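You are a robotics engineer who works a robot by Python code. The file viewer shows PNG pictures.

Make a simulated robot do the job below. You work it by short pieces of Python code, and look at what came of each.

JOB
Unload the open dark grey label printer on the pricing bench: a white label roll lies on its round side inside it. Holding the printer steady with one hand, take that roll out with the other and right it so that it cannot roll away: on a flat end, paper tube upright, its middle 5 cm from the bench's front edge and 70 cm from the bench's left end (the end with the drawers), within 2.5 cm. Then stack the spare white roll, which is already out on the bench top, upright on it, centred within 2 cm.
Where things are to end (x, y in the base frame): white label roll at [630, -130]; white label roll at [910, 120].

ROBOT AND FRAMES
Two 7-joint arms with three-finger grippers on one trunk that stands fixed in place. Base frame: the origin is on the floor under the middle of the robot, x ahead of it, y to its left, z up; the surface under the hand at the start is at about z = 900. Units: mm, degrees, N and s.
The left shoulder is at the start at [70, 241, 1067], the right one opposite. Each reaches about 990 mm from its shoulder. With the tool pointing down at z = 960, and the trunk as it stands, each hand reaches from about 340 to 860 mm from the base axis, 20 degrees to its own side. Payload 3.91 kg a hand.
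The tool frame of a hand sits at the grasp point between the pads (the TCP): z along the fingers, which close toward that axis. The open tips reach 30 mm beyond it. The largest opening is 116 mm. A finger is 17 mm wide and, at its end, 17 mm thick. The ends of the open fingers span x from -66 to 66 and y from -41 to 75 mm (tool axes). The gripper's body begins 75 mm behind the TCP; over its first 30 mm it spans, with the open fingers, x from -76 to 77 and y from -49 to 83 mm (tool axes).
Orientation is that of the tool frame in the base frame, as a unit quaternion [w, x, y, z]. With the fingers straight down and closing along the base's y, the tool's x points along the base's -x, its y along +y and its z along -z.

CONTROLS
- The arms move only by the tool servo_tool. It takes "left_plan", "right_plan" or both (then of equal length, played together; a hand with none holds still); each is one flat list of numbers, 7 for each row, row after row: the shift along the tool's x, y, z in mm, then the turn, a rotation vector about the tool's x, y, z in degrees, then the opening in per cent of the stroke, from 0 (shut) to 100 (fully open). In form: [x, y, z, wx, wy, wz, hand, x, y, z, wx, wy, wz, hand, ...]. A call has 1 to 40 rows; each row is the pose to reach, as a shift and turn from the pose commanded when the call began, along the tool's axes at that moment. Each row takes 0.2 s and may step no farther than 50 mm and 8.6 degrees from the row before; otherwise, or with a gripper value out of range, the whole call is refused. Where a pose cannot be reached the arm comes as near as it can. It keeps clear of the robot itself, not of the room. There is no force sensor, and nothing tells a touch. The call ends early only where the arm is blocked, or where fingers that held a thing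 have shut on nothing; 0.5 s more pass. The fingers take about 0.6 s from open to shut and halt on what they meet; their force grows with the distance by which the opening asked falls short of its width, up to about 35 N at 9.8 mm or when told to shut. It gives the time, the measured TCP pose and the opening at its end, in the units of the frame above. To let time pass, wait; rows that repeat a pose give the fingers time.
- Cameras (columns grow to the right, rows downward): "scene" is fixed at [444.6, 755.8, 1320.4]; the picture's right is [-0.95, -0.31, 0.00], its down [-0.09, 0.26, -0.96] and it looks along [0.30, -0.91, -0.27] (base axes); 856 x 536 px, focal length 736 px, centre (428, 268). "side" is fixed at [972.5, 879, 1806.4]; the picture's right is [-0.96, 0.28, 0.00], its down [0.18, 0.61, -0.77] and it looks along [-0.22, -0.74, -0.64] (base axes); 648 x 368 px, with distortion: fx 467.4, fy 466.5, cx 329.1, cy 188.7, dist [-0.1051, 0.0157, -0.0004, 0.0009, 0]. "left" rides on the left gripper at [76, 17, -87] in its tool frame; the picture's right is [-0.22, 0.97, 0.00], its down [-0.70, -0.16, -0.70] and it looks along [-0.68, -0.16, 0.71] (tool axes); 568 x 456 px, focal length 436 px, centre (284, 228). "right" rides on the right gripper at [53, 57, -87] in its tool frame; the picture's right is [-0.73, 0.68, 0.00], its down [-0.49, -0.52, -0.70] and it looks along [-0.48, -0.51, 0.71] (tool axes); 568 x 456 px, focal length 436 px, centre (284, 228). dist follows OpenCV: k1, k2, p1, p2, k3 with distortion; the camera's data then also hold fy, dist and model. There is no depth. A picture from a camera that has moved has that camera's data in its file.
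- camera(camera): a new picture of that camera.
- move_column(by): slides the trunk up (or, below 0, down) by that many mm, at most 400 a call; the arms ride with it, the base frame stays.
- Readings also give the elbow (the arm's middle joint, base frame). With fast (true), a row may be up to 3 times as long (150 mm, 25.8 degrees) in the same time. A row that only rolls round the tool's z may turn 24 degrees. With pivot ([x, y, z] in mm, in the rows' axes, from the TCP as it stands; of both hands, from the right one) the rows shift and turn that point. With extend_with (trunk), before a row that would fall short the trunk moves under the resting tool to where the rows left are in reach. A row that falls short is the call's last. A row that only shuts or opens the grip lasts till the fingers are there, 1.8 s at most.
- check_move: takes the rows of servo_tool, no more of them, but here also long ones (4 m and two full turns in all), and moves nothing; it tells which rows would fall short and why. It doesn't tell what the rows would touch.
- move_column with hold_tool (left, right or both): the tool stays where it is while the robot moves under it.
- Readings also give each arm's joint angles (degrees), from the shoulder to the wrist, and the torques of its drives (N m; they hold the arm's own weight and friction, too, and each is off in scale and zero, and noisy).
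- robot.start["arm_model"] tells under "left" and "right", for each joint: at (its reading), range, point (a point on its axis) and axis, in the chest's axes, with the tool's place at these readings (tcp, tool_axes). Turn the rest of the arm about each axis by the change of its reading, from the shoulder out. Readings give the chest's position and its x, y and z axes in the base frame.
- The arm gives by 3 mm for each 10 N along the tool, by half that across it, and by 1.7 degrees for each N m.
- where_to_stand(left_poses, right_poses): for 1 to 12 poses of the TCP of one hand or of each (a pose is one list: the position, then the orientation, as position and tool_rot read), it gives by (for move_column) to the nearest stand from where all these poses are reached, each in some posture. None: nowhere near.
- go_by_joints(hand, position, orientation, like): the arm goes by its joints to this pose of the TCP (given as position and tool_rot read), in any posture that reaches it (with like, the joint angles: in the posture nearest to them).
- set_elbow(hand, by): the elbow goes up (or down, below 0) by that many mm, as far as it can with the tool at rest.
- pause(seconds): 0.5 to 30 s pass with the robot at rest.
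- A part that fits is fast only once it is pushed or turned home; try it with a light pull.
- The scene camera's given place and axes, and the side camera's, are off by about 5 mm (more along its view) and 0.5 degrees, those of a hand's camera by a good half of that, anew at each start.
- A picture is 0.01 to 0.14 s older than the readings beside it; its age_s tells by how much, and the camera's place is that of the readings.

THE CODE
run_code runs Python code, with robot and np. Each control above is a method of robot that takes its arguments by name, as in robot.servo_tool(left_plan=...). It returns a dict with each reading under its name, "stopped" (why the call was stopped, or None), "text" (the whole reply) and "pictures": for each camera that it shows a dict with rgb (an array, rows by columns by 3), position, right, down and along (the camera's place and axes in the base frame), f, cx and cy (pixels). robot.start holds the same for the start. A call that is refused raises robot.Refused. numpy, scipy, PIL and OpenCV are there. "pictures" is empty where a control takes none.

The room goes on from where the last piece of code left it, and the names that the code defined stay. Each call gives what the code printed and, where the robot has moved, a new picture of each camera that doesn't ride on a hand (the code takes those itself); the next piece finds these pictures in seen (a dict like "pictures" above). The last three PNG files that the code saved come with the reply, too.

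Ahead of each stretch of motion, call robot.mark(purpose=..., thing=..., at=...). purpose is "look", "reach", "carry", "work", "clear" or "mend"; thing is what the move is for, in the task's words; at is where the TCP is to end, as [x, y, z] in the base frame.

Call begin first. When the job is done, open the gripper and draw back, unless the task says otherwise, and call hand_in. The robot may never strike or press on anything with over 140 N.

Request:
begin()

```text
The code runs in /workdir/runs/start0.
time: 0.0
left_position: [633.1, 282.1, 1245.2]
left_tool_rot: [0.0, 0.001, 1.0, 0.0]
left_opening: 116.1
left_joint angles: [156.7, 9.2, 8.9, 60.0, 29.1, -120.5, 44.2]
left_joint torques: [28.2, -4.23, 2.55, -6.83, -0.17, 0.03, 0.22]
left_elbow: [243.2, 292.2, 1393.3]
right_position: [673.1, -245.2, 1188.5]
right_tool_rot: [0.0, 0.0, 1.0, 0.0]
right_opening: 115.9
right_joint angles: [150.9, 2.6, 3.8, 59.6, 32.0, -111.2, 38.1]
right_joint torques: [26.92, -0.5, -0.43, -10.22, -0.23, 0.03, 0.07]
right_elbow: [277.1, -254.4, 1374.3]
trunk travel left (down, up): [-604.0, 236.0]
chest position: [3.5, 0.9, 1066.8]
chest axes: [[1.0, 0.0, -0.0042], [0.0, 1.0, -0.0002], [0.0042, 0.0002, 1.0]]
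at 0 s; pictures: scene, side
```

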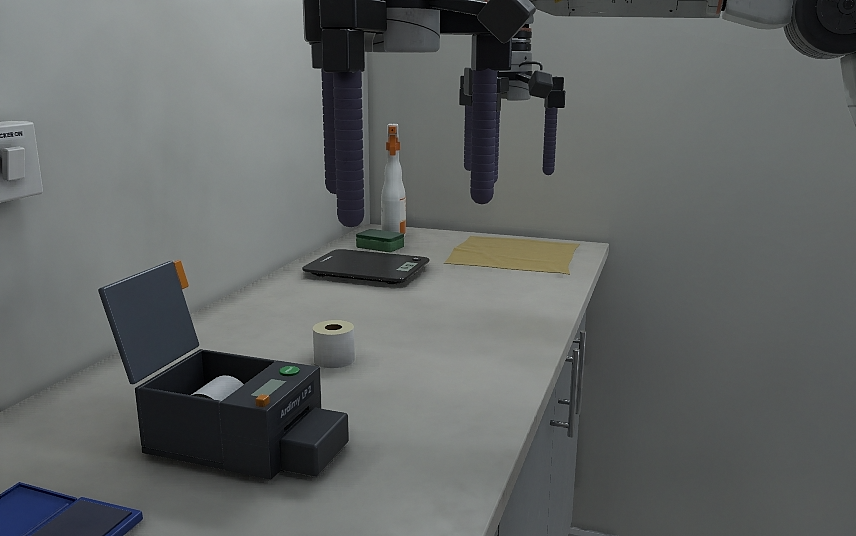

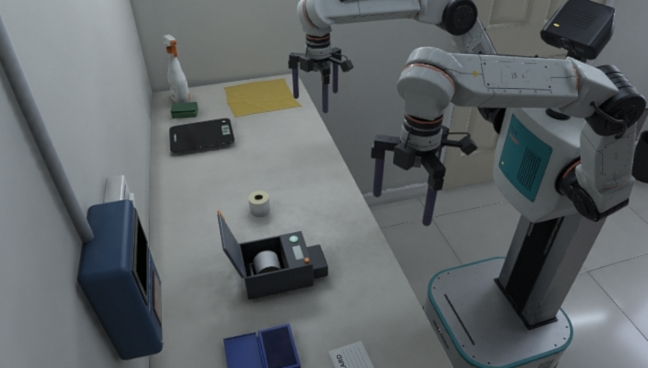

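```python
import numpy as np, cv2
from PIL import Image
print(robot.start.keys())
print(robot.start['text'])
print(robot.start['arm_model'])
P={}
for c in ['scene','side','left','right']:
    r=robot.camera(camera=c)
    p=r['pictures'][c]
    P[c]=p
    print(c,{k:v for k,v in p.items() if k!='rgb'})
    Image.fromarray(p['rgb']).save(f'{c}0.png')
```

```text
dict_keys(['stopped', 'text', 'time', 'left_position', 'left_tool_rot', 'left_opening', 'left_joint angles', 'left_joint torques', 'left_elbow', 'right_position', 'right_tool_rot', 'right_opening', 'right_joint angles', 'right_joint torques', 'right_elbow', 'trunk travel left (down, up)', 'chest position', 'chest axes', 'pictures', 'arm_model'])
time: 0.0
left_position: [633.1, 282.1, 1245.2]
left_tool_rot: [0.0, 0.001, 1.0, 0.0]
left_opening: 116.1
left_joint angles: [156.7, 9.2, 8.9, 60.0, 29.1, -120.5, 44.2]
left_joint torques: [28.2, -4.23, 2.55, -6.83, -0.17, 0.03, 0.22]
left_elbow: [243.2, 292.2, 1393.3]
right_position: [673.1, -245.2, 1188.5]
right_tool_rot: [0.0, 0.0, 1.0, 0.0]
right_opening: 115.9
right_joint angles: [150.9, 2.6, 3.8, 59.6, 32.0, -111.2, 38.1]
right_joint torques: [26.92, -0.5, -0.43, -10.22, -0.23, 0.03, 0.07]
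right_elbow: [277.1, -254.4, 1374.3]
trunk travel left (down, up): [-604.0, 236.0]
chest position: [3.5, 0.9, 1066.8]
chest axes: [[1.0, 0.0, -0.0042], [0.0, 1.0, -0.0002], [0.0042, 0.0002, 1.0]]
{'left': {'at': [156.68, 9.22, 8.92, 60.03, 29.14, -120.51, 44.24], 'range': [[-66.0, 170.0], [-23.0, 147.0], [-147.0, 147.0], [2.0, 144.0], [-164.0, 164.0], [-164.0, 164.0], [-172.0, 172.0]], 'point': [[65.5, 164.9, 0.7], [65.5, 240.8, 0.7], [108.5, 258.5, 101.5], [238.6, 295.0, 325.0], [358.0, 295.5, 373.7], [620.2, 281.5, 410.3], [620.6, 281.5, 355.3]], 'axis': [[0.0, -1.0, -0.0002], [-0.92, -0.0001, 0.3919], [-0.3869, -0.16, -0.9081], [0.0806, 0.9752, -0.2062], [-0.989, 0.0526, -0.138], [-0.6078, -0.6205, 0.4955], [-0.0076, -0.0002, 1.0]], 'slides': [False, False, False, False, False, False, False], 'tcp': [621.9, 281.6, 185.3], 'tool_axes': [[-1.0, -0.0001, -0.0076], [0.0, 1.0, 0.0002], [0.0076, 0.0002, -1.0]]}, 'right': {'at': [150.91, 2.64, 3.82, 59.64, 31.99, -111.24, 38.13], 'range': [[-66.0, 170.0], [-23.0, 147.0], [-147.0, 147.0], [2.0, 144.0], [-164.0, 164.0], [-164.0, 164.0], [-172.0, 172.0]], 'point': [[65.5, -165.3, 0.6], [65.5, -241.2, 0.6], [119.0, -246.3, 97.8], [272.4, -256.2, 308.9], [396.2, -254.3, 344.9], [661.0, -245.2, 352.6], [661.5, -245.2, 297.6]], 'axis': [[0.0, -1.0, -0.0002], [0.8759, 0.0001, -0.4826], [0.482, -0.0463, 0.8749], [-0.0362, 0.9967, 0.0726], [0.999, 0.0342, 0.029], [0.5384, -0.6811, -0.4962], [0.0075, 0.0001, -1.0]], 'slides': [False, False, False, False, False, False, False], 'tcp': [662.7, -245.2, 127.6], 'tool_axes': [[-1.0, 0.0, -0.0075], [0.0, 1.0, 0.0001], [0.0075, 0.0001, -1.0]]}}
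scene {'position': array([ 444.6,  755.8, 1320.4]), 'right': array([-0.9494, -0.3142,  0.    ]), 'down': array([-0.0863,  0.2607, -0.9616]), 'along': array([ 0.3021, -0.9129, -0.2746]), 'f': 736.3, 'cx': 428.0, 'cy': 268.0, 'age_s': 0.04}
side {'position': array([ 972.5,  879. , 1806.4]), 'right': array([-0.9596,  0.2813,  0.    ]), 'down': array([ 0.1787,  0.6096, -0.7723]), 'along': array([-0.2173, -0.7411, -0.6352]), 'f': 467.4, 'cx': 329.1, 'cy': 188.7, 'fy': 466.5, 'dist': array([-0.1051,  0.0157, -0.0004,  0.0009,  0.    ]), 'model': 'radial', 'age_s': 0.033}
left {'position': array([ 556. ,  300.8, 1334.2]), 'right': array([ 2.234e-01,  9.747e-01, -9.000e-04]), 'down': array([ 0.6976, -0.1593,  0.6986]), 'along': array([ 0.6808, -0.1566, -0.7156]), 'f': 435.6, 'cx': 284.0, 'cy': 228.0, 'age_s': 0.047}
right {'position': array([ 620.2, -186.3, 1277.5]), 'right': array([ 0.7328,  0.6804, -0.0016]), 'down': array([ 0.4874, -0.5233,  0.699 ]), 'along': array([ 0.4748, -0.513 , -0.7151]), 'f': 435.6, 'cx': 284.0, 'cy': 228.0, 'age_s': 0.052}
at 0 s; pictures: side0.png, left0.png, right0.png
```

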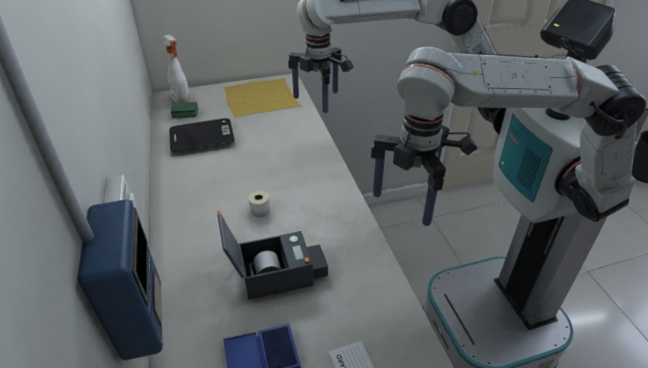

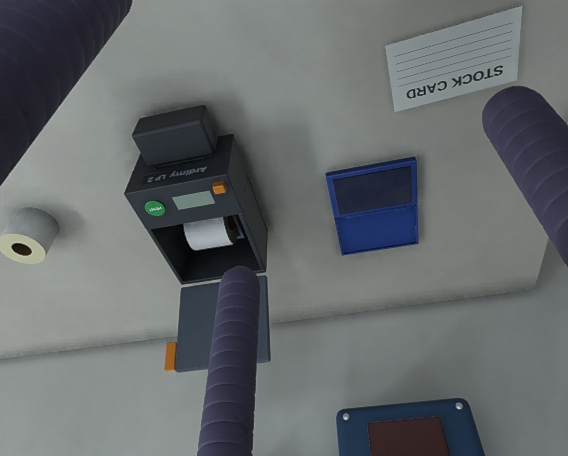

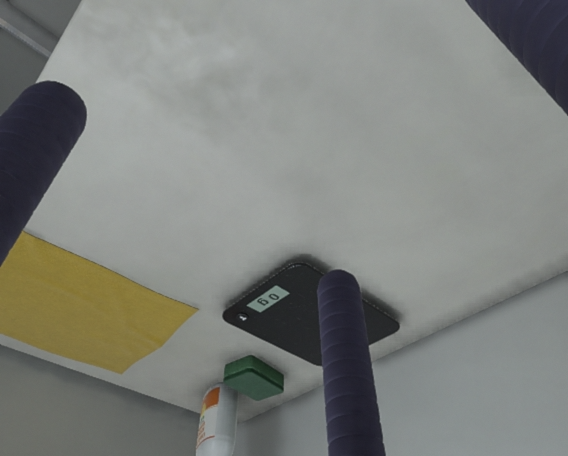

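```python
def crop(p,x0,y0,x1,y1,s,name,gain=1.0,grid=10):
    im=p['rgb'] if isinstance(p,dict) else p
    a=im[y0:y1,x0:x1].astype(np.float32)
    a=255*(a/255)**(1/gain)
    a=cv2.resize(a.clip(0,255).astype(np.uint8),None,fx=s,fy=s,interpolation=cv2.INTER_CUBIC)
    for x in range((x0//grid+1)*grid,x1,grid):
        X=int((x-x0+.5)*s); cv2.line(a,(X,0),(X,6),(255,255,0),1)
        if x%(2*grid)==0: cv2.putText(a,str(x),(X-12,18),0,.38,(255,255,0),1)
    for y in range((y0//grid+1)*grid,y1,grid):
        Y=int((y-y0+.5)*s); cv2.line(a,(0,Y),(6,Y),(255,255,0),1)
        if y%(2*grid)==0: cv2.putText(a,str(y),(8,Y+4),0,.38,(255,255,0),1)
    Image.fromarray(a).save(name)
def ray(p,u,v):
    if 'dist' in p:
        K=np.array([[p['f'],0,p['cx']],[0,p['fy'],p['cy']],[0,0,1]])
        x,y=cv2.undistortPoints(np.array([[[u,v]]],float),K,np.array(p['dist'])).ravel()
    else: x,y=(u-p['cx'])/p['f'],(v-p['cy'])/p['f']
    d=x*np.array(p['right'])+y*np.array(p['down'])+np.array(p['along'])
    return np.array(p['position'],float),d/np.linalg.norm(d)
def onz(p,u,v,z):
    o,d=ray(p,u,v); return o+d*(z-o[2])/d[2]
def proj(p,X):
    d=np.array(X,float)-p['position']; c=np.array([d@p['right'],d@p['down'],d@p['along']])
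    if 'dist' in p:
        K=np.array([[p['f'],0,p['cx']],[0,p['fy'],p['cy']],[0,0,1]])
        return cv2.projectPoints(c[None],np.zeros(3),np.zeros(3),K,np.array(p['dist']))[0].ravel()
    return np.array([p['cx']+p['f']*c[0]/c[2],p['cy']+p['f']*c[1]/c[2]])
def tri(*obs):
    A=np.zeros((3,3));b=np.zeros(3);R=[]
    for p,u,v in obs:
        o,d=ray(p,u,v);M=np.eye(3)-np.outer(d,d);A+=M;b+=M@o;R.append((M,o))
    X=np.linalg.solve(A,b)
    return X.round(1),[round(float(np.linalg.norm(M@(X-o))),1) for M,o in R]
crop(P['scene'],85,245,375,495,4,'a.png',1.5)
crop(P['side'],205,180,345,310,7,'b.png',1.5)
crop(P['left'],105,95,295,385,4,'c.png',1.6)
```

```text
at 0 s; pictures: a.png, b.png, c.png
```

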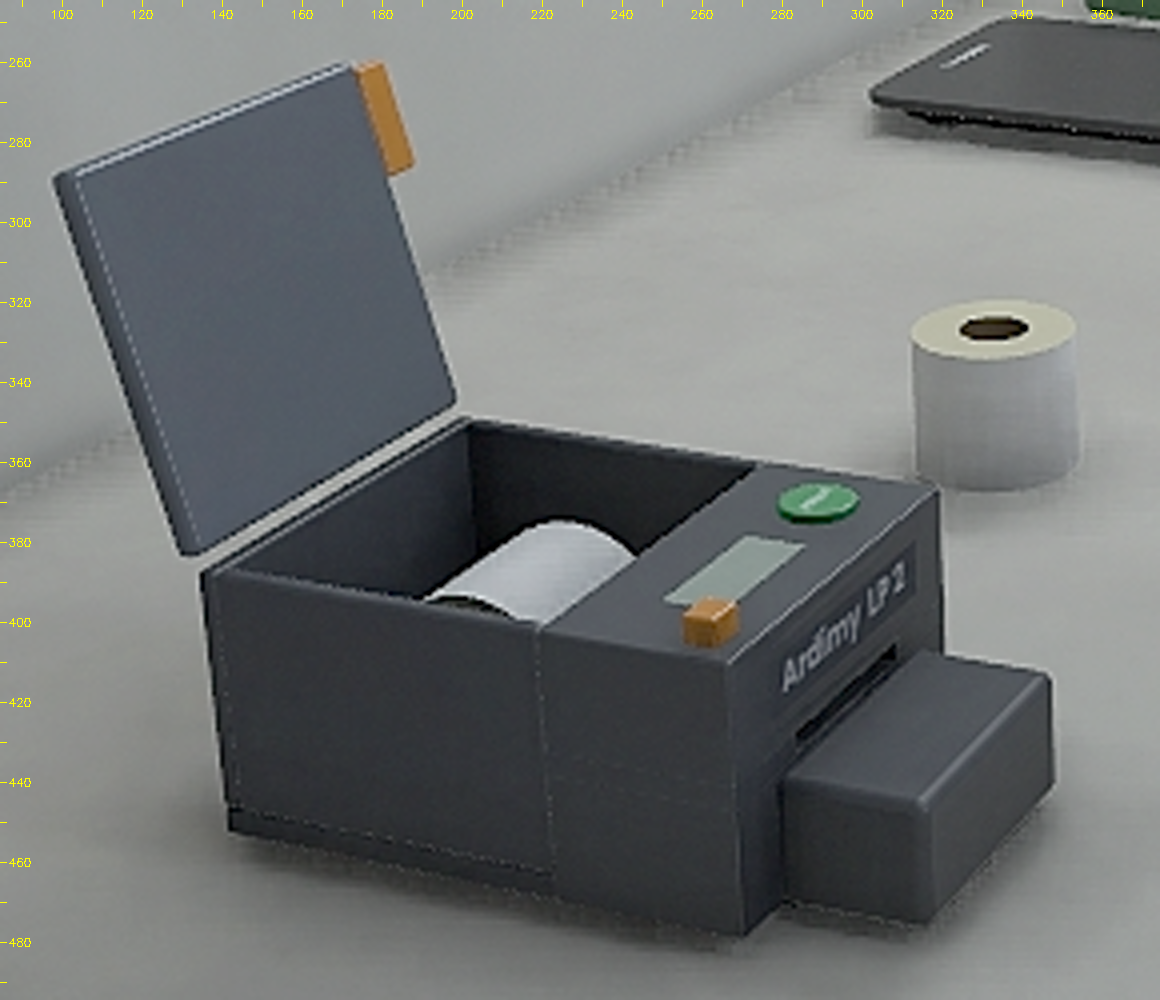

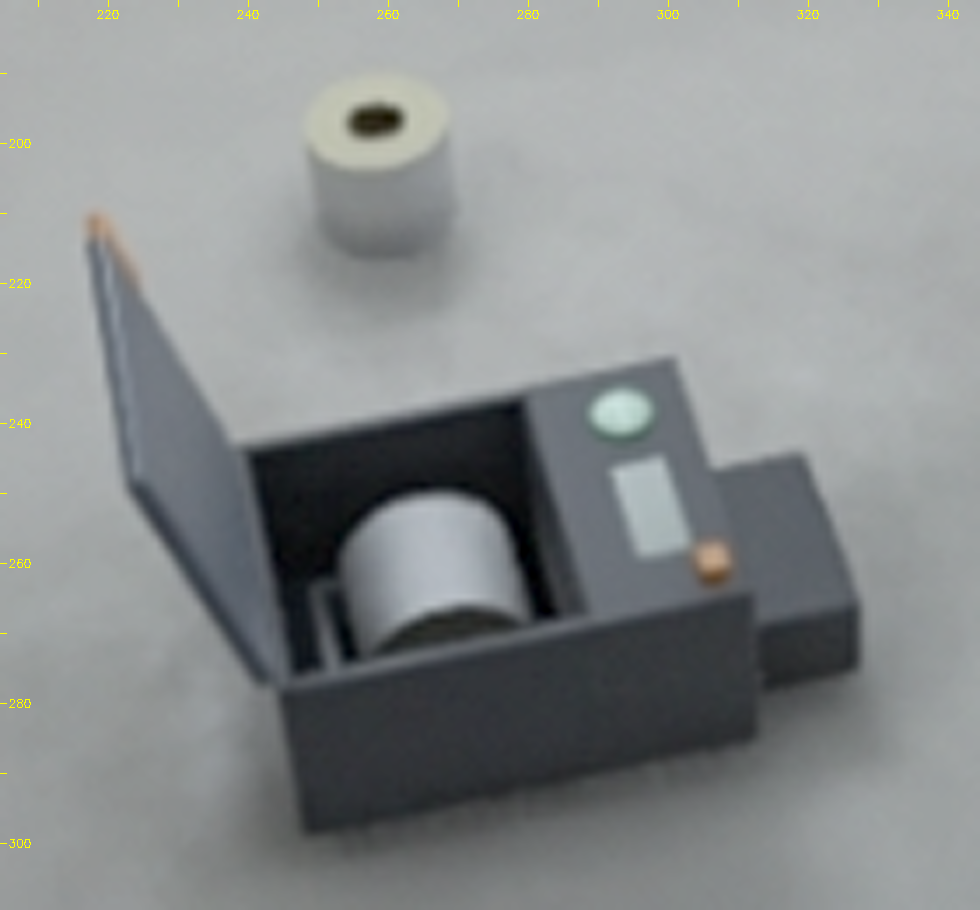

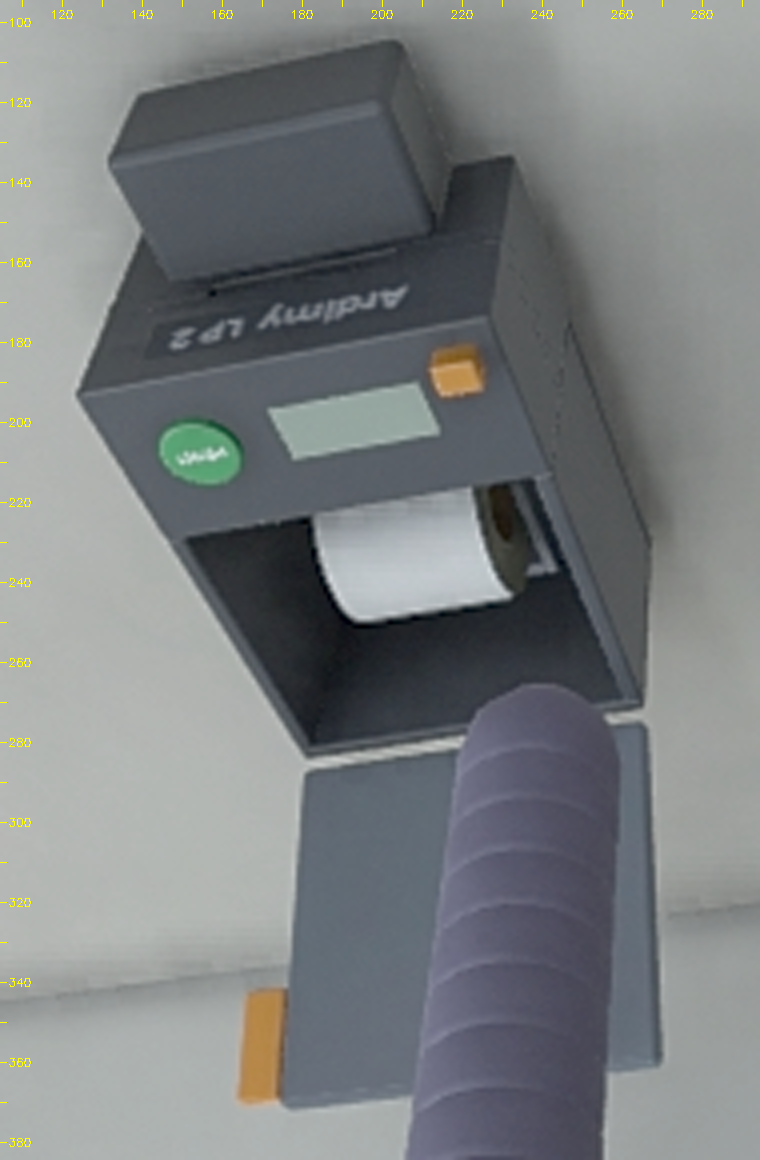

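```python
S=lambda X,Y:(P['scene'],85+X/4,245+Y/4)
D=lambda X,Y:(P['side'],205+X/7,180+Y/7)
L=lambda X,Y:(P['left'],105+X/4,95+Y/4)
F={'tFL':[(727,660),(750,594),(490,318)],'tFR':[(938,485),(676,357),(80,393)],'tBL':[(203,573),(277,686),(643,707)],'tBR':[(468,417),(236,445),(305,756)],
'bFL':[(745,938),(757,738),(513,157)],'bBL':[(229,830),(303,834),(651,542)],'green':[(818,499),(621,410),(201,455)],'orange':[(711,605),(712,556),(457,377)],
'cFL':[(538,628),(590,617),(550,476)],'cFR':[(757,466),(524,400),(186,540)],'trayL':[(925,803),(858,604),(382,103)],'trayR':[(1050,675),(805,453),(110,162)],
'lidL':[(65,175),(133,487),(662,1064)],'lidR':[(350,66),(93,235),(283,1107)]}
for k,(s,d,l) in F.items():
    print(k,tri(S(*s),D(*d),L(*l)), tri(S(*s),L(*l)))
print('spare top',tri(S(993,328),D(376,120),(P['left'],22,249)))
for z in [895,900,905]:
    print(z,[onz(P['scene'],u,v,z).round() for u,v in [(609,244),(487,533)]],[onz(P['side'],u,v,z).round() for u,v in [(300,76),(459,366)]])
crop(P['left'],0,190,90,280,10,'a.png',1.0)
crop(P['left'],165,200,265,270,10,'b.png',2.0)
```

```text
tFL (array([804.7, 181.3, 985.9]), [2.7, 4.5, 4.9]) (array([797.7, 188.1, 991.5]), [0.3, 0.3])
tFR (array([802.9,  69.3, 987. ]), [2.7, 5.0, 5.5]) (array([795.2,  80. , 993.4]), [0.9, 0.9])
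tBL (array([961.4, 179.3, 985.8]), [2.1, 5.7, 6.2]) (array([951.1, 187.3, 991. ]), [0.5, 0.5])
tBR (array([959.3,  67.3, 986. ]), [3.4, 4.6, 5.9]) (array([946.4,  79.3, 993.6]), [0.3, 0.3])
bFL (array([804.6, 180.9, 909.7]), [2.3, 4.3, 4.1]) (array([799.8, 186.2, 913.8]), [1.1, 1.1])
bBL (array([962.1, 180.2, 910.7]), [2.0, 5.0, 5.3]) (array([953.4, 186.9, 916.2]), [0.0, 0.0])
green (array([828.1,  92.1, 989.3]), [2.6, 5.2, 5.5]) (array([820.3, 101.9, 995. ]), [0.9, 0.9])
orange (array([814.7, 170. , 994.5]), [2.2, 4.8, 5.1]) (array([807.9, 177.1, 999.5]), [0.1, 0.1])
cFL (array([858.5, 180.2, 987.3]), [2.1, 5.8, 5.6]) (array([851.5, 187.3, 991.4]), [0.4, 0.4])
cFR (array([858.8,  73.2, 986.5]), [3.4, 4.1, 5.1]) (array([849.5,  83.8, 993.4]), [1.0, 1.0])
trayL (array([762.2, 162.2, 945. ]), [2.6, 5.0, 4.9]) (array([756.7, 169. , 950. ]), [1.0, 1.0])
trayR (array([761.6,  87.7, 944.8]), [2.7, 4.4, 4.4]) (array([757. ,  94.9, 949.2]), [1.7, 1.7])
lidL (array([ 992.1,  179.9, 1091.1]), [4.3, 4.6, 6.4]) (array([ 977.2,  189.2, 1096.6]), [0.9, 0.9])
lidR (array([ 992.4,   64.6, 1090.4]), [4.5, 4.9, 6.8]) (array([ 974.5,   80.1, 1097.2]), [0.2, 0.2])
spare top (array([ 880.7, -126.3,  955.1]), [3.5, 5.2, 6.6])
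895 [array([ 570., -991.,  895.]), array([578., 177., 895.])] [array([ 564., -968.,  895.]), array([563., 466., 895.])]
900 [array([ 568., -970.,  900.]), array([577., 184., 900.])] [array([ 566., -958.,  900.]), array([565., 469., 900.])]
905 [array([ 567., -950.,  905.]), array([575., 191., 905.])] [array([ 568., -948.,  905.]), array([567., 471., 905.])]
at 0 s; pictures: a.png, b.png
```

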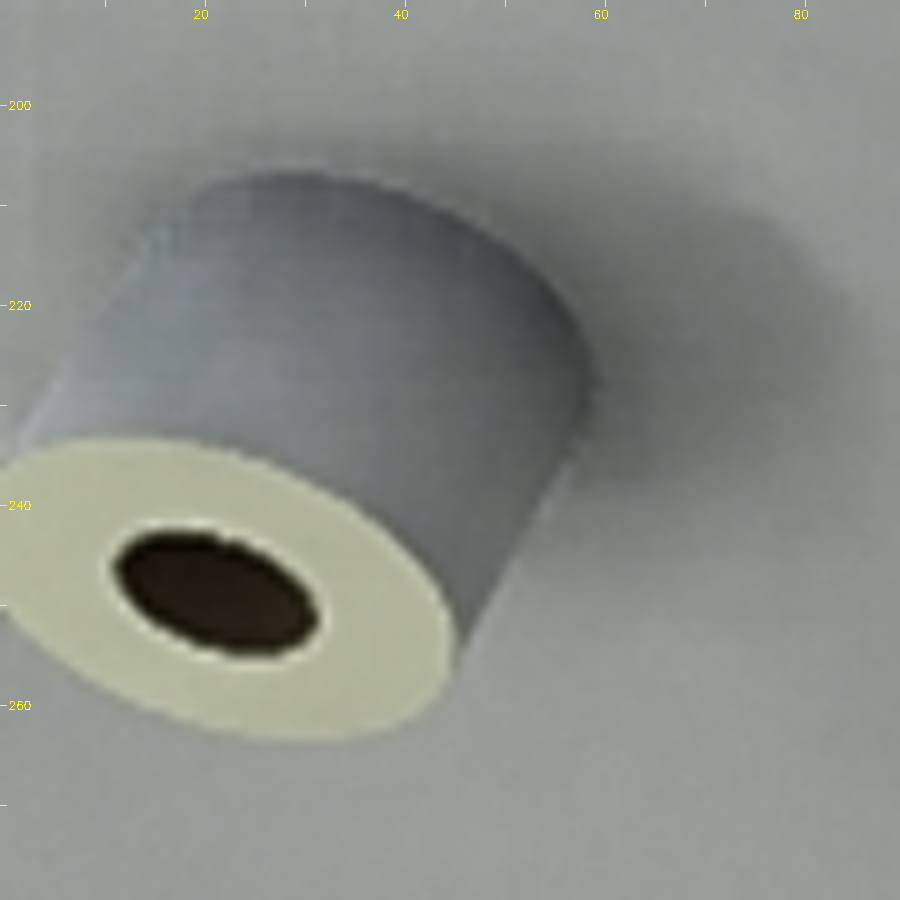

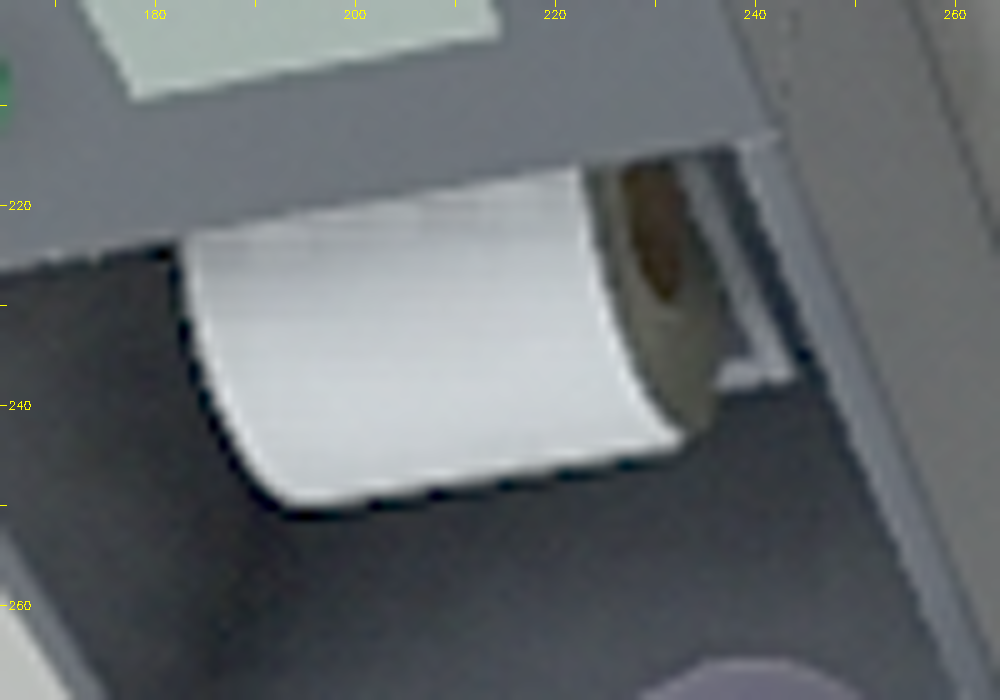

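```python
from scipy.spatial.transform import Rotation as Rot
def Rq(q): return Rot.from_quat([q[1],q[2],q[3],q[0]]).as_matrix()
def qR(R):
    q=Rot.from_matrix(R).as_quat(); return [float(q[3]),float(q[0]),float(q[1]),float(q[2])]
st=robot.start
def tips(r,h,z=21.5):
    R=Rq(r[h+'_tool_rot']);p=np.array(r[h+'_position']);rr=r[h+'_opening']/2+8.5
    return [p+R@np.array([rr*np.cos(a),rr*np.sin(a),z]) for a in np.radians([90,210,330])]
for c in P:
    for h in ['left','right']:
        if c in('left','right') and c!=h: continue
        print(c,h,[proj(P[c],t).round(1) for t in tips(st,h)])
crop(P['scene'],290,0,590,240,4,'a.png',1.6)
crop(P['side'],350,90,500,240,7,'b.png',1.6)
crop(P['side'],270,10,380,120,9,'c.png',1.6)
```

```text
scene left [array([345.2, 220.4]), array([331. , 189.1]), array([476.8, 197.8])]
scene right [array([486.6, 179.5]), array([464.6, 167.2]), array([543.4, 170.9])]
side left [array([427.1, 225.3]), array([377.5, 196.7]), array([431.8, 186.2])]
side right [array([325.3, 112.9]), array([296.1,  98.7]), array([335. ,  93.3])]
left left [array([508.5, 119.5]), array([233.9, 289. ]), array([ 83.9, -12.4])]
right right [array([475.5, -12.7]), array([328.9, 288.4]), array([ 52.6, 118.1])]
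at 0 s; pictures: a.png, b.png, c.png
```

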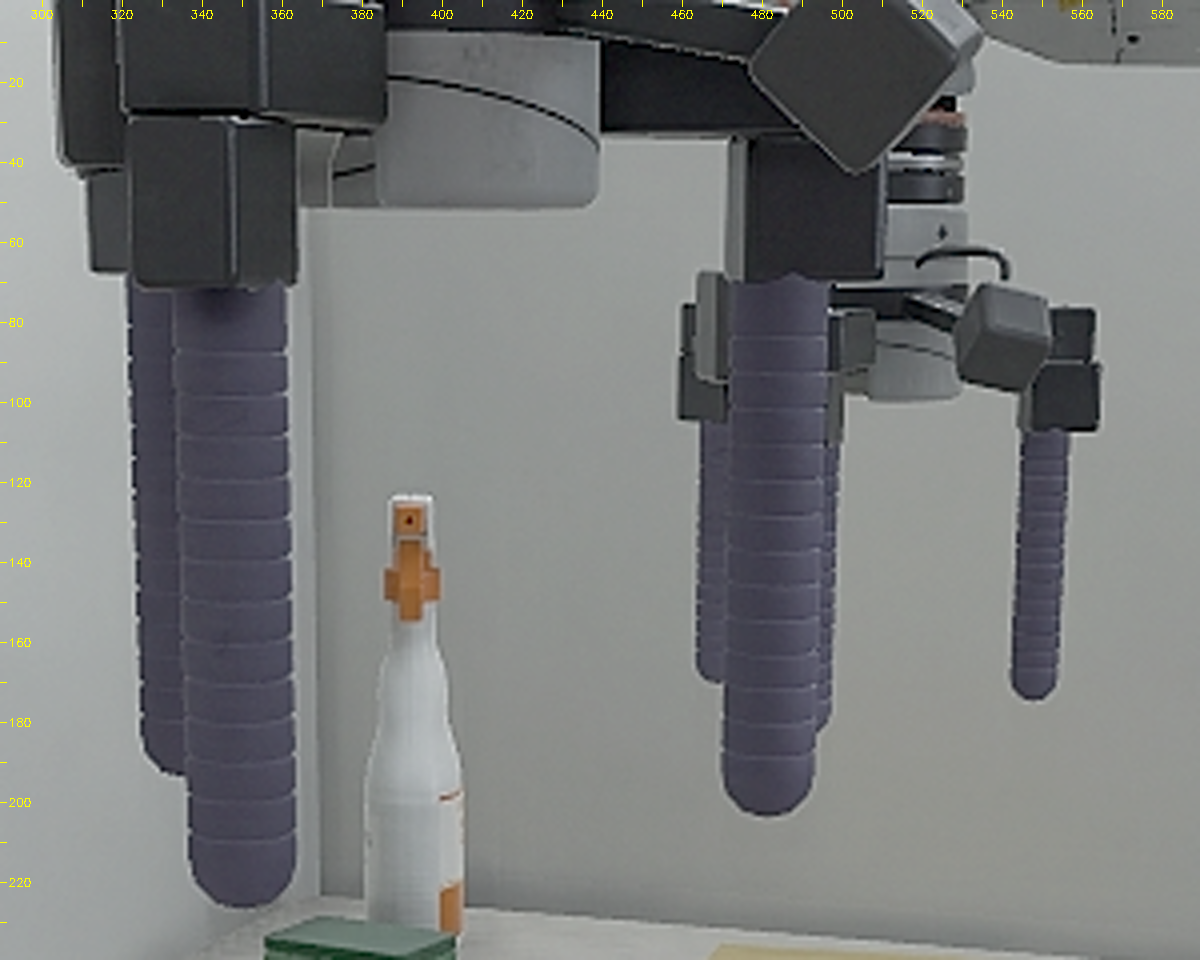

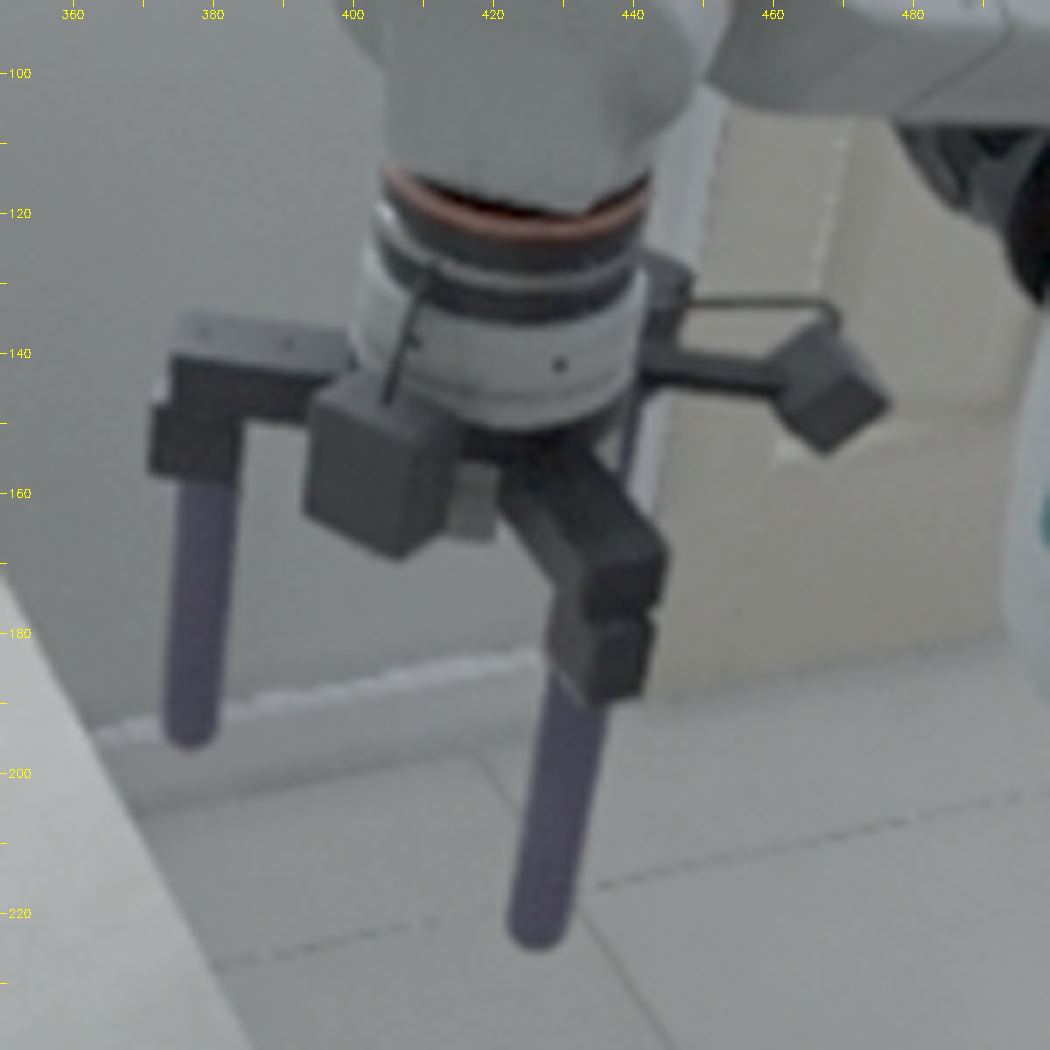

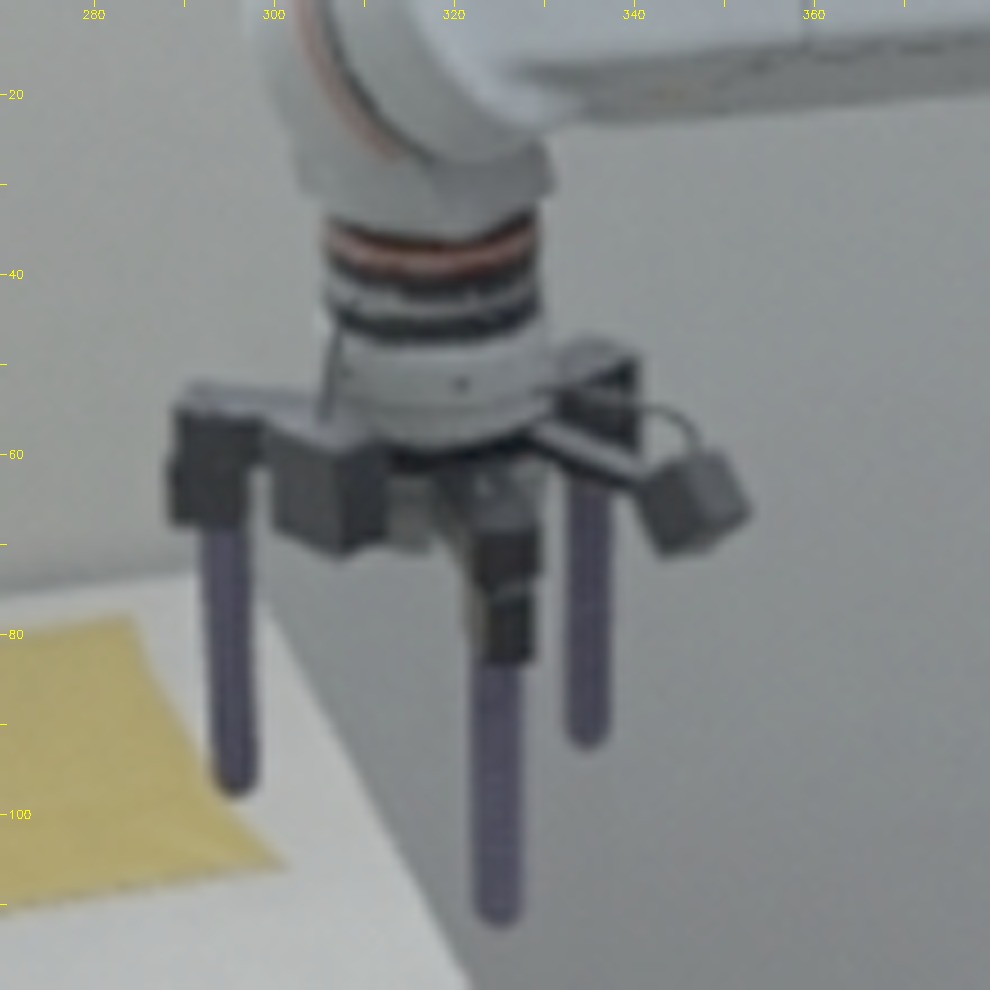

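```python
from scipy.optimize import least_squares
from scipy.ndimage import map_coordinates, gaussian_filter
def adj(p,x):
    # x: shift (cam axes, mm), rotvec (cam axes, deg)
    A=np.array([p['right'],p['down'],p['along']]).T
    U,_,Vt=np.linalg.svd(A);A=U@Vt
    B=A@Rot.from_rotvec(np.radians(x[3:6])).as_matrix()
    q=dict(p);q['position']=np.array(p['position'])+A@x[:3];q['right'],q['down'],q['along']=B.T
    return q
def rays(p,uv):
    uv=np.asarray(uv,float)
    if 'dist' in p:
        K=np.array([[p['f'],0,p['cx']],[0,p['fy'],p['cy']],[0,0,1]])
        xy=cv2.undistortPoints(uv[:,None,:].copy(),K,np.array(p['dist']))[:,0]
    else: xy=(uv-[p['cx'],p['cy']])/p['f']
    d=xy[:,:1]*p['right']+xy[:,1:]*p['down']+p['along']
    return np.array(p['position'],float),d/np.linalg.norm(d,axis=1)[:,None]
def projN(p,X):
    d=np.atleast_2d(np.array(X,float))-p['position']; x=d@p['right']/(d@p['along']);y=d@p['down']/(d@p['along'])
    if 'dist' in p:
        k1,k2,p1,p2,k3=p['dist'];r2=x*x+y*y;k=1+k1*r2+k2*r2*r2
        x,y=x*k+2*p1*x*y+p2*(r2+2*x*x),y*k+p1*(r2+2*y*y)+2*p2*x*y
    return np.c_[p['cx']+p['f']*x,p['cy']+p.get('fy',p['f'])*y]
def snap(p,uv,n,w=3,minmag=3,sig=0.6):
    # subpixel edge near uv along normal n; continuous pixel coords (pixel centre = i+.5)
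    key='_g%g'%sig
    if key not in p: p[key]=gaussian_filter(p['rgb'].astype(float),(sig,sig,0))
    g=p[key];t=np.arange(-w,w+.01,.1);out=[];ok=[]
    for a,b in zip(uv,n):
        pts=a[None]+t[:,None]*b[None]
        if pts.min()<1 or pts[:,0].max()>g.shape[1]-1 or pts[:,1].max()>g.shape[0]-1: out.append(a);ok.append(False);continue
        x0=max(int(pts[:,0].min())-4,0);y0=max(int(pts[:,1].min())-4,0)
        sub=g[y0:int(pts[:,1].max())+5,x0:int(pts[:,0].max())+5].mean(2)
        v=map_coordinates(sub,[pts[:,1]-.5-y0,pts[:,0]-.5-x0],order=3,mode='nearest')
        m=np.abs(np.gradient(v,.1));i=m.argmax()
        out.append(pts[i]);ok.append(m[i]>minmag and 0<i<len(t)-1)
    return np.array(out),np.array(ok)
def capsule_outline(p,a,b,r=8.5,n=14):
    # a tip centre, b base
    o=p['position'];ax=(b-a)/np.linalg.norm(b-a);pts=[];nr=[]
    v=(a-o)/np.linalg.norm(a-o);s=np.cross(ax,v);s/=np.linalg.norm(s);e=np.cross(s,v);e*=-np.sign(e@ax)
    vp=(a-o)-ax*((a-o)@ax);dd=np.linalg.norm(vp);vp/=dd
    for t in np.linspace(0.03,1,n):
        for sg in(1,-1):
            N=sg*s*np.sqrt(1-(r/dd)**2)-vp*r/dd
            pts.append(a+t*(b-a)+r*N);nr.append(N)
    dd=np.linalg.norm(a-o)
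    for th in np.radians(np.linspace(15,165,11)):
        N=(np.cos(th)*s+np.sin(th)*e)*np.sqrt(1-(r/dd)**2)-v*r/dd;pts.append(a+r*N);nr.append(N)
    pts=np.array(pts);uv=projN(p,pts);n2=projN(p,pts+.1*np.array(nr))-uv;n2/=np.linalg.norm(n2,axis=1)[:,None]
    return uv,n2
def capsule_res(p,uv,a,b,r=8.5):
    o,d=rays(p,uv);ax=(b-a)/np.linalg.norm(b-a);w=a-o
    B=d@ax;t=np.maximum((B*(d@w)-ax@w)/(1-B*B),0)
    q=w+t[:,None]*ax;s=(q*d).sum(1);dist=np.linalg.norm(q-s[:,None]*d,axis=1)
    return (dist-r)/s*p['f']
def show(p,sets,box,s,name,gain=1.4):
    x0,y0,x1,y1=box
    a=(255*(p['rgb'][y0:y1,x0:x1]/255.)**(1/gain)).astype(np.uint8);a=cv2.resize(a,None,fx=s,fy=s,interpolation=cv2.INTER_CUBIC)
    for uv,col in sets:
        for u,v in uv:
            if abs(u)<5000 and abs(v)<5000: cv2.circle(a,(int((u-x0)*s),int((v-y0)*s)),1,col,-1)
    Image.fromarray(a).save(name)
FO=[]
for c,h,idx,off,w,zb in [('scene','left',[0,2],(5,-7),4,-20),('scene','right',[2],(5,-3),3,-60),('side','left',[0,1],(-1,-4),2.5,-50),('side','right',[0,1,2],(0,-3),2,-50),('left','left',[0,1,2],(5,-3),8,-40),('right','right',[0,1,2],(8,0),12,-40)]:
    for i in idx:
        a=tips(st,h)[i];b=tips(st,h,zb)[i]
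        uv,n=capsule_outline(P[c],a,b)
        e,ok=snap(P[c],uv+off,n,w,minmag=8)
        FO.append((c,h,i,e[ok],uv))
for c,box,s,nm in[('left',(0,0,568,456),2,'a.png'),('right',(0,0,568,456),2,'b.png'),('scene',(300,60,580,240),4,'c.png')]:
    show(P[c],[(f[3],(0,255,0)) for f in FO if f[0]==c]+[(f[4],(255,0,0)) for f in FO if f[0]==c],box,s,nm)
```

```text
at 0 s; pictures: a.png, b.png, c.png
```

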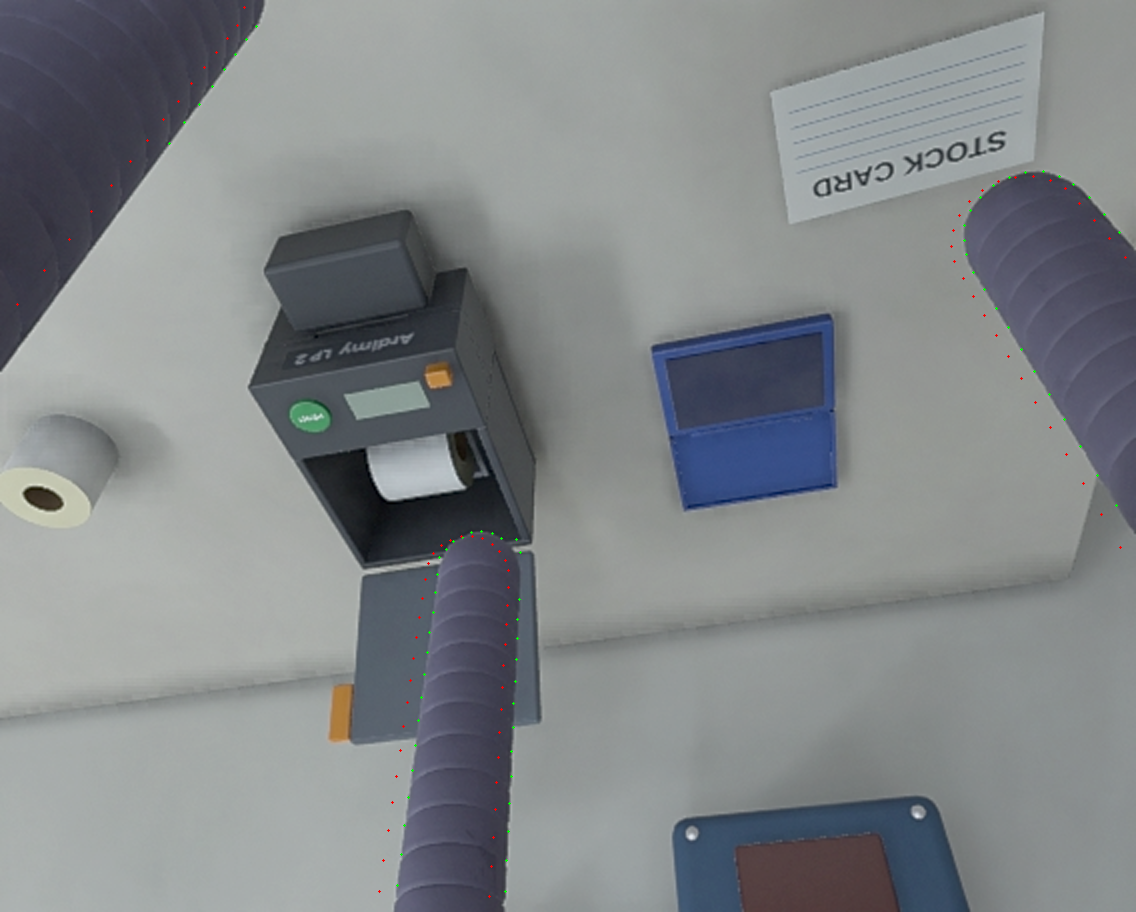

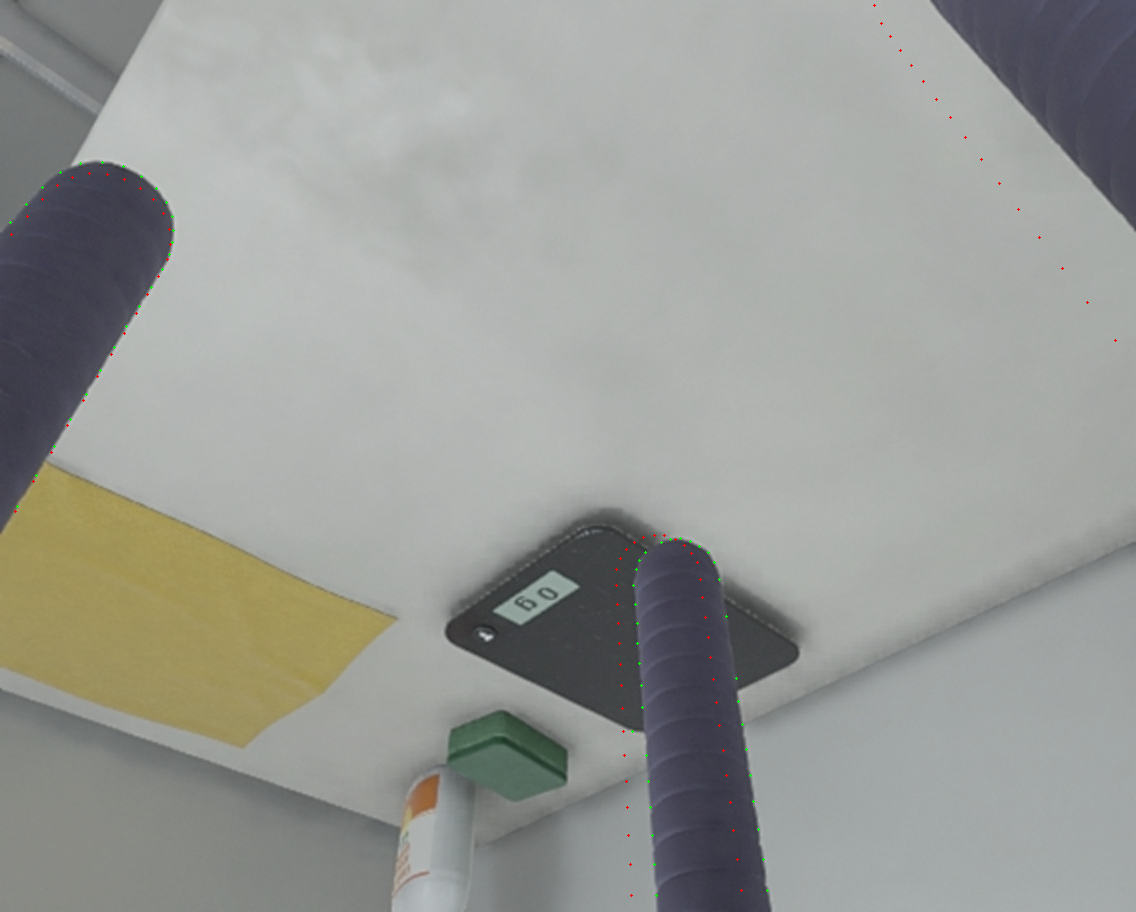

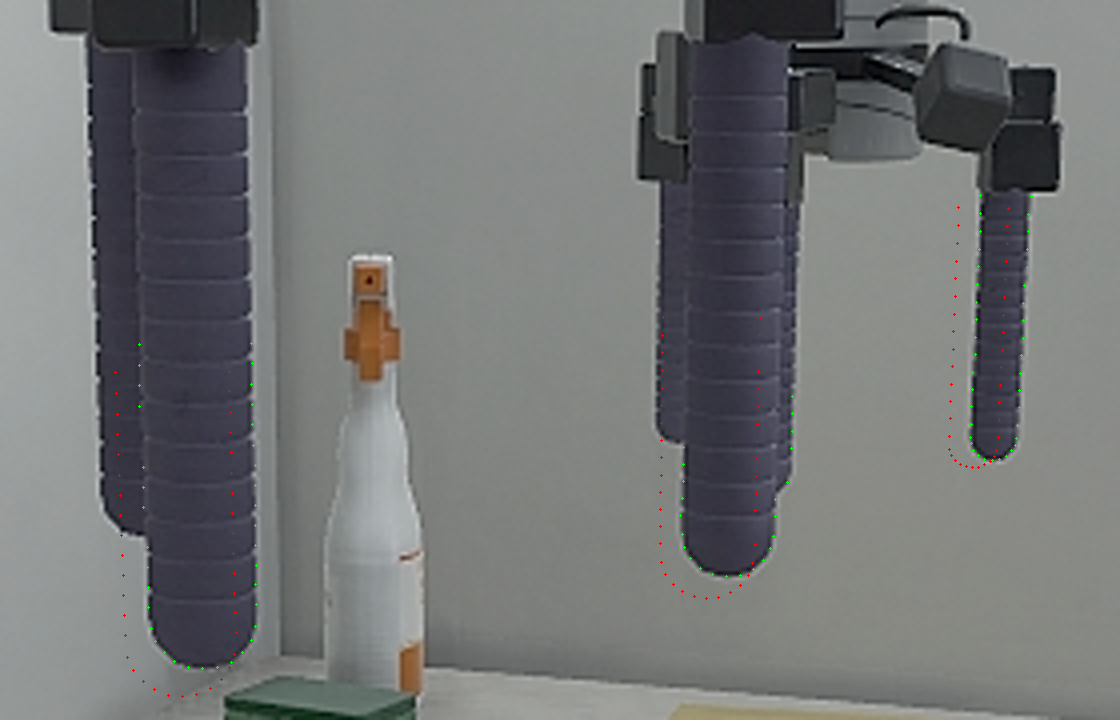

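```python
cams=['scene','side','left','right']
names=['x0','yc','yaw','len','w','zt','zb','xc','tl','tw','tz','zbench','ztip','rf']
m0=dict(x0=804,yc=125,yaw=0,len=157,w=112,zt=986,zb=908,xc=54,tl=42,tw=75,tz=945,zbench=903,ztip=21.5,rf=8.5)
def pw(m,x,y,z):
    a=np.radians(m['yaw']);return np.array([m['x0']+x*np.cos(a)-y*np.sin(a),m['yc']+x*np.sin(a)+y*np.cos(a),z])
def mp(m):
    h=m['w']/2
    return {'tFL':pw(m,0,h,m['zt']),'tFR':pw(m,0,-h,m['zt']),'tBL':pw(m,m['len'],h,m['zt']),'tBR':pw(m,m['len'],-h,m['zt']),'bFL':pw(m,0,h,m['zb']),'bBL':pw(m,m['len'],h,m['zb']),
    'cFL':pw(m,m['xc'],h,m['zt']),'trayL':pw(m,-m['tl'],m['tw']/2,m['tz']),'trayR':pw(m,-m['tl'],-m['tw']/2,m['tz'])}
OBS={k:[('scene',)+S(*s)[1:],('side',)+D(*d)[1:],('left',)+L(*l)[1:]] for k,(s,d,l) in F.items()}
OBS['spare']=[('scene',)+S(993,328)[1:],('side',)+D(376,120)[1:],('left',21.6,249.4)]
OBS['cloth1']=[('scene',446.5,263.5),('side',235.5,115),('right',198.5,309)]
OBS['cloth2']=[('scene',470,237),('side',224.5,88),('right',122,373.5)]
OBS['disp']=[('scene',408,266.5),('side',226,130),('right',268.5,298.5)]
OBS['card1']=[('side',329.5,350.5),('left',394.5,112)]
OBS['card2']=[('side',361.5,341.5),('left',385.5,45.5)]
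free=[k for k in OBS if k not in mp(m0)]
X0={k:tri(*[(P[c],u,v) for c,u,v in OBS[k]])[0] for k in free}
sig={'scene':[4,4,7,.4,.4,.4],'side':[4,4,7,.4,.4,.4],'left':[3,3,4,.3,.3,.3],'right':[3,3,4,.3,.3,.3]}
def unpack(x):
    C={c:x[6*i:6*i+6] for i,c in enumerate(cams)};m=dict(zip(names,x[24:24+len(names)]));X=dict(zip(free,x[24+len(names):].reshape(-1,3)));return C,m,X
def res(x):
    C,m,X=unpack(x);Q={c:adj(P[c],C[c]) for c in cams};X.update(mp(m));r=[]
    for k in OBS:
        for c,u,v in OBS[k]: r+=list((projN(Q[c],X[k])[0]-[u,v])/(1.0 if k[:3] in('clo','car','lid') else .5))
    for c,h,i,e,_ in FO:
        if len(e): r+=list(capsule_res(Q[c],e,tips(st,h,m['ztip'])[i],tips(st,h,-60)[i],m['rf'])/(1.0))
    for c in cams: r+=list(C[c]/sig[c])
    for k in['cloth1','cloth2','card1','card2']: r.append((X[k][2]-m['zbench']-1)/1)
    r.append((m['ztip']-21.5)/.5)
    return np.array(r)
x=np.r_[np.zeros(24),[m0[n] for n in names],np.concatenate([X0[k] for k in free])]
for it in range(3):
    sol=least_squares(res,x,loss='soft_l1',f_scale=1.5);x=sol.x;C,m,X=unpack(x);Q={c:adj(P[c],C[c]) for c in cams}
    FO=[]
    for c,h,idx,w,zb in [('scene','left',[0,2],2,12),('scene','right',[2],2,-60),('side','left',[0,1],2,-50),('side','right',[0,1,2],2,-50),('left','left',[0,1,2],5,-40),('right','right',[0,1,2],7,-40)]:
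        for i in idx:
            uv,n=capsule_outline(Q[c],tips(st,h)[i],tips(st,h,zb)[i],n=14 if zb<0 else 3);e,ok=snap(P[c],uv,n,w,minmag=8);FO.append((c,h,i,e[ok],uv))
np.set_printoptions(suppress=True,precision=2,linewidth=150)
sd=np.sqrt(np.diag(np.linalg.inv(sol.jac.T@sol.jac)))
print(C);print({k:(round(v,1),round(s,1)) for (k,v),s in zip(m.items(),sd[24:])});print(X);print(np.sqrt(np.mean(sol.fun**2)), np.abs(sol.fun).max())
for c,h,i,e,_ in FO: 
    if len(e): print(c,h,i,len(e),np.std(capsule_res(Q[c],e,tips(st,h,m['ztip'])[i],tips(st,h,-60)[i],m['rf'])).round(2))
z=m['zbench']
print([onz(Q['scene'],u,v,z).round() for u,v in [(609,244),(487,533)]],[onz(Q['side'],u,v,z).round() for u,v in [(300,76),(459,366)]],[onz(Q['right'],u,v,z).round() for u,v in [(82,1),(37,80)]],[onz(Q['left'],u,v,z).round() for u,v in [(536,288),(549,241)]])
```

```text
{'scene': array([-0.36,  4.19, -1.3 ,  0.03, -0.34, -0.31]), 'side': array([ 1.9 ,  5.88,  1.29, -0.11, -0.07, -0.11]), 'left': array([-2.28,  1.01, -1.52, -0.05,  0.  ,  0.14]), 'right': array([-3.22, -0.02,  5.57,  0.01, -0.01,  0.04])}
{'x0': (np.float64(806.6), np.float64(0.7)), 'yc': (np.float64(124.6), np.float64(0.8)), 'yaw': (np.float64(-0.4), np.float64(0.1)), 'len': (np.float64(157.9), np.float64(0.6)), 'w': (np.float64(113.8), np.float64(0.5)), 'zt': (np.float64(980.5), np.float64(1.1)), 'zb': (np.float64(903.9), np.float64(1.3)), 'xc': (np.float64(54.9), np.float64(0.6)), 'tl': (np.float64(42.6), np.float64(0.4)), 'tw': (np.float64(75.2), np.float64(0.7)), 'tz': (np.float64(939.1), np.float64(1.2)), 'zbench': (np.float64(902.1), np.float64(2.1)), 'ztip': (np.float64(21.4), np.float64(0.5)), 'rf': (np.float64(8.4), np.float64(0.0))}
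{'green': array([830.98,  92.  , 983.63]), 'orange': array([817.37, 170.32, 988.94]), 'cFR': array([861.68,  72.82, 981.36]), 'lidL': array([ 994.71,  181.22, 1087.15]), 'lidR': array([ 995.03,   65.71, 1086.41]), 'spare': array([ 883.7 , -126.65,  950.4 ]), 'cloth1': array([ 885.82, -662.63,  903.33]), 'cloth2': array([ 901.14, -914.5 ,  903.04]), 'disp': array([ 930.19, -556.61,  920.02]), 'card1': array([820.31, 362.72, 903.33]), 'card2': array([745.23, 358.29, 902.87])}
0.5181695380934027 6.206843243951415
scene left 0 17 0.22
scene left 2 17 0.15
scene right 2 39 0.17
side left 0 39 0.09
side left 1 39 0.12
side right 0 39 0.19
side right 1 39 0.14
side right 2 33 0.21
left left 0 25 0.22
left left 1 38 0.81
left left 2 15 0.09
right right 0 10 0.08
right right 1 35 1.07
right right 2 23 0.21
[array([ 578., -954.,  902.]), array([577., 194., 902.])] [array([ 574., -932.,  902.]), array([569., 476., 902.])] [array([ 579., -382.,  902.]), array([ 579., -472.,  902.])] [array([1192.,  569.,  902.]), array([1080.,  568.,  902.])]
at 0 s; pictures: none, as the robot has not moved
```

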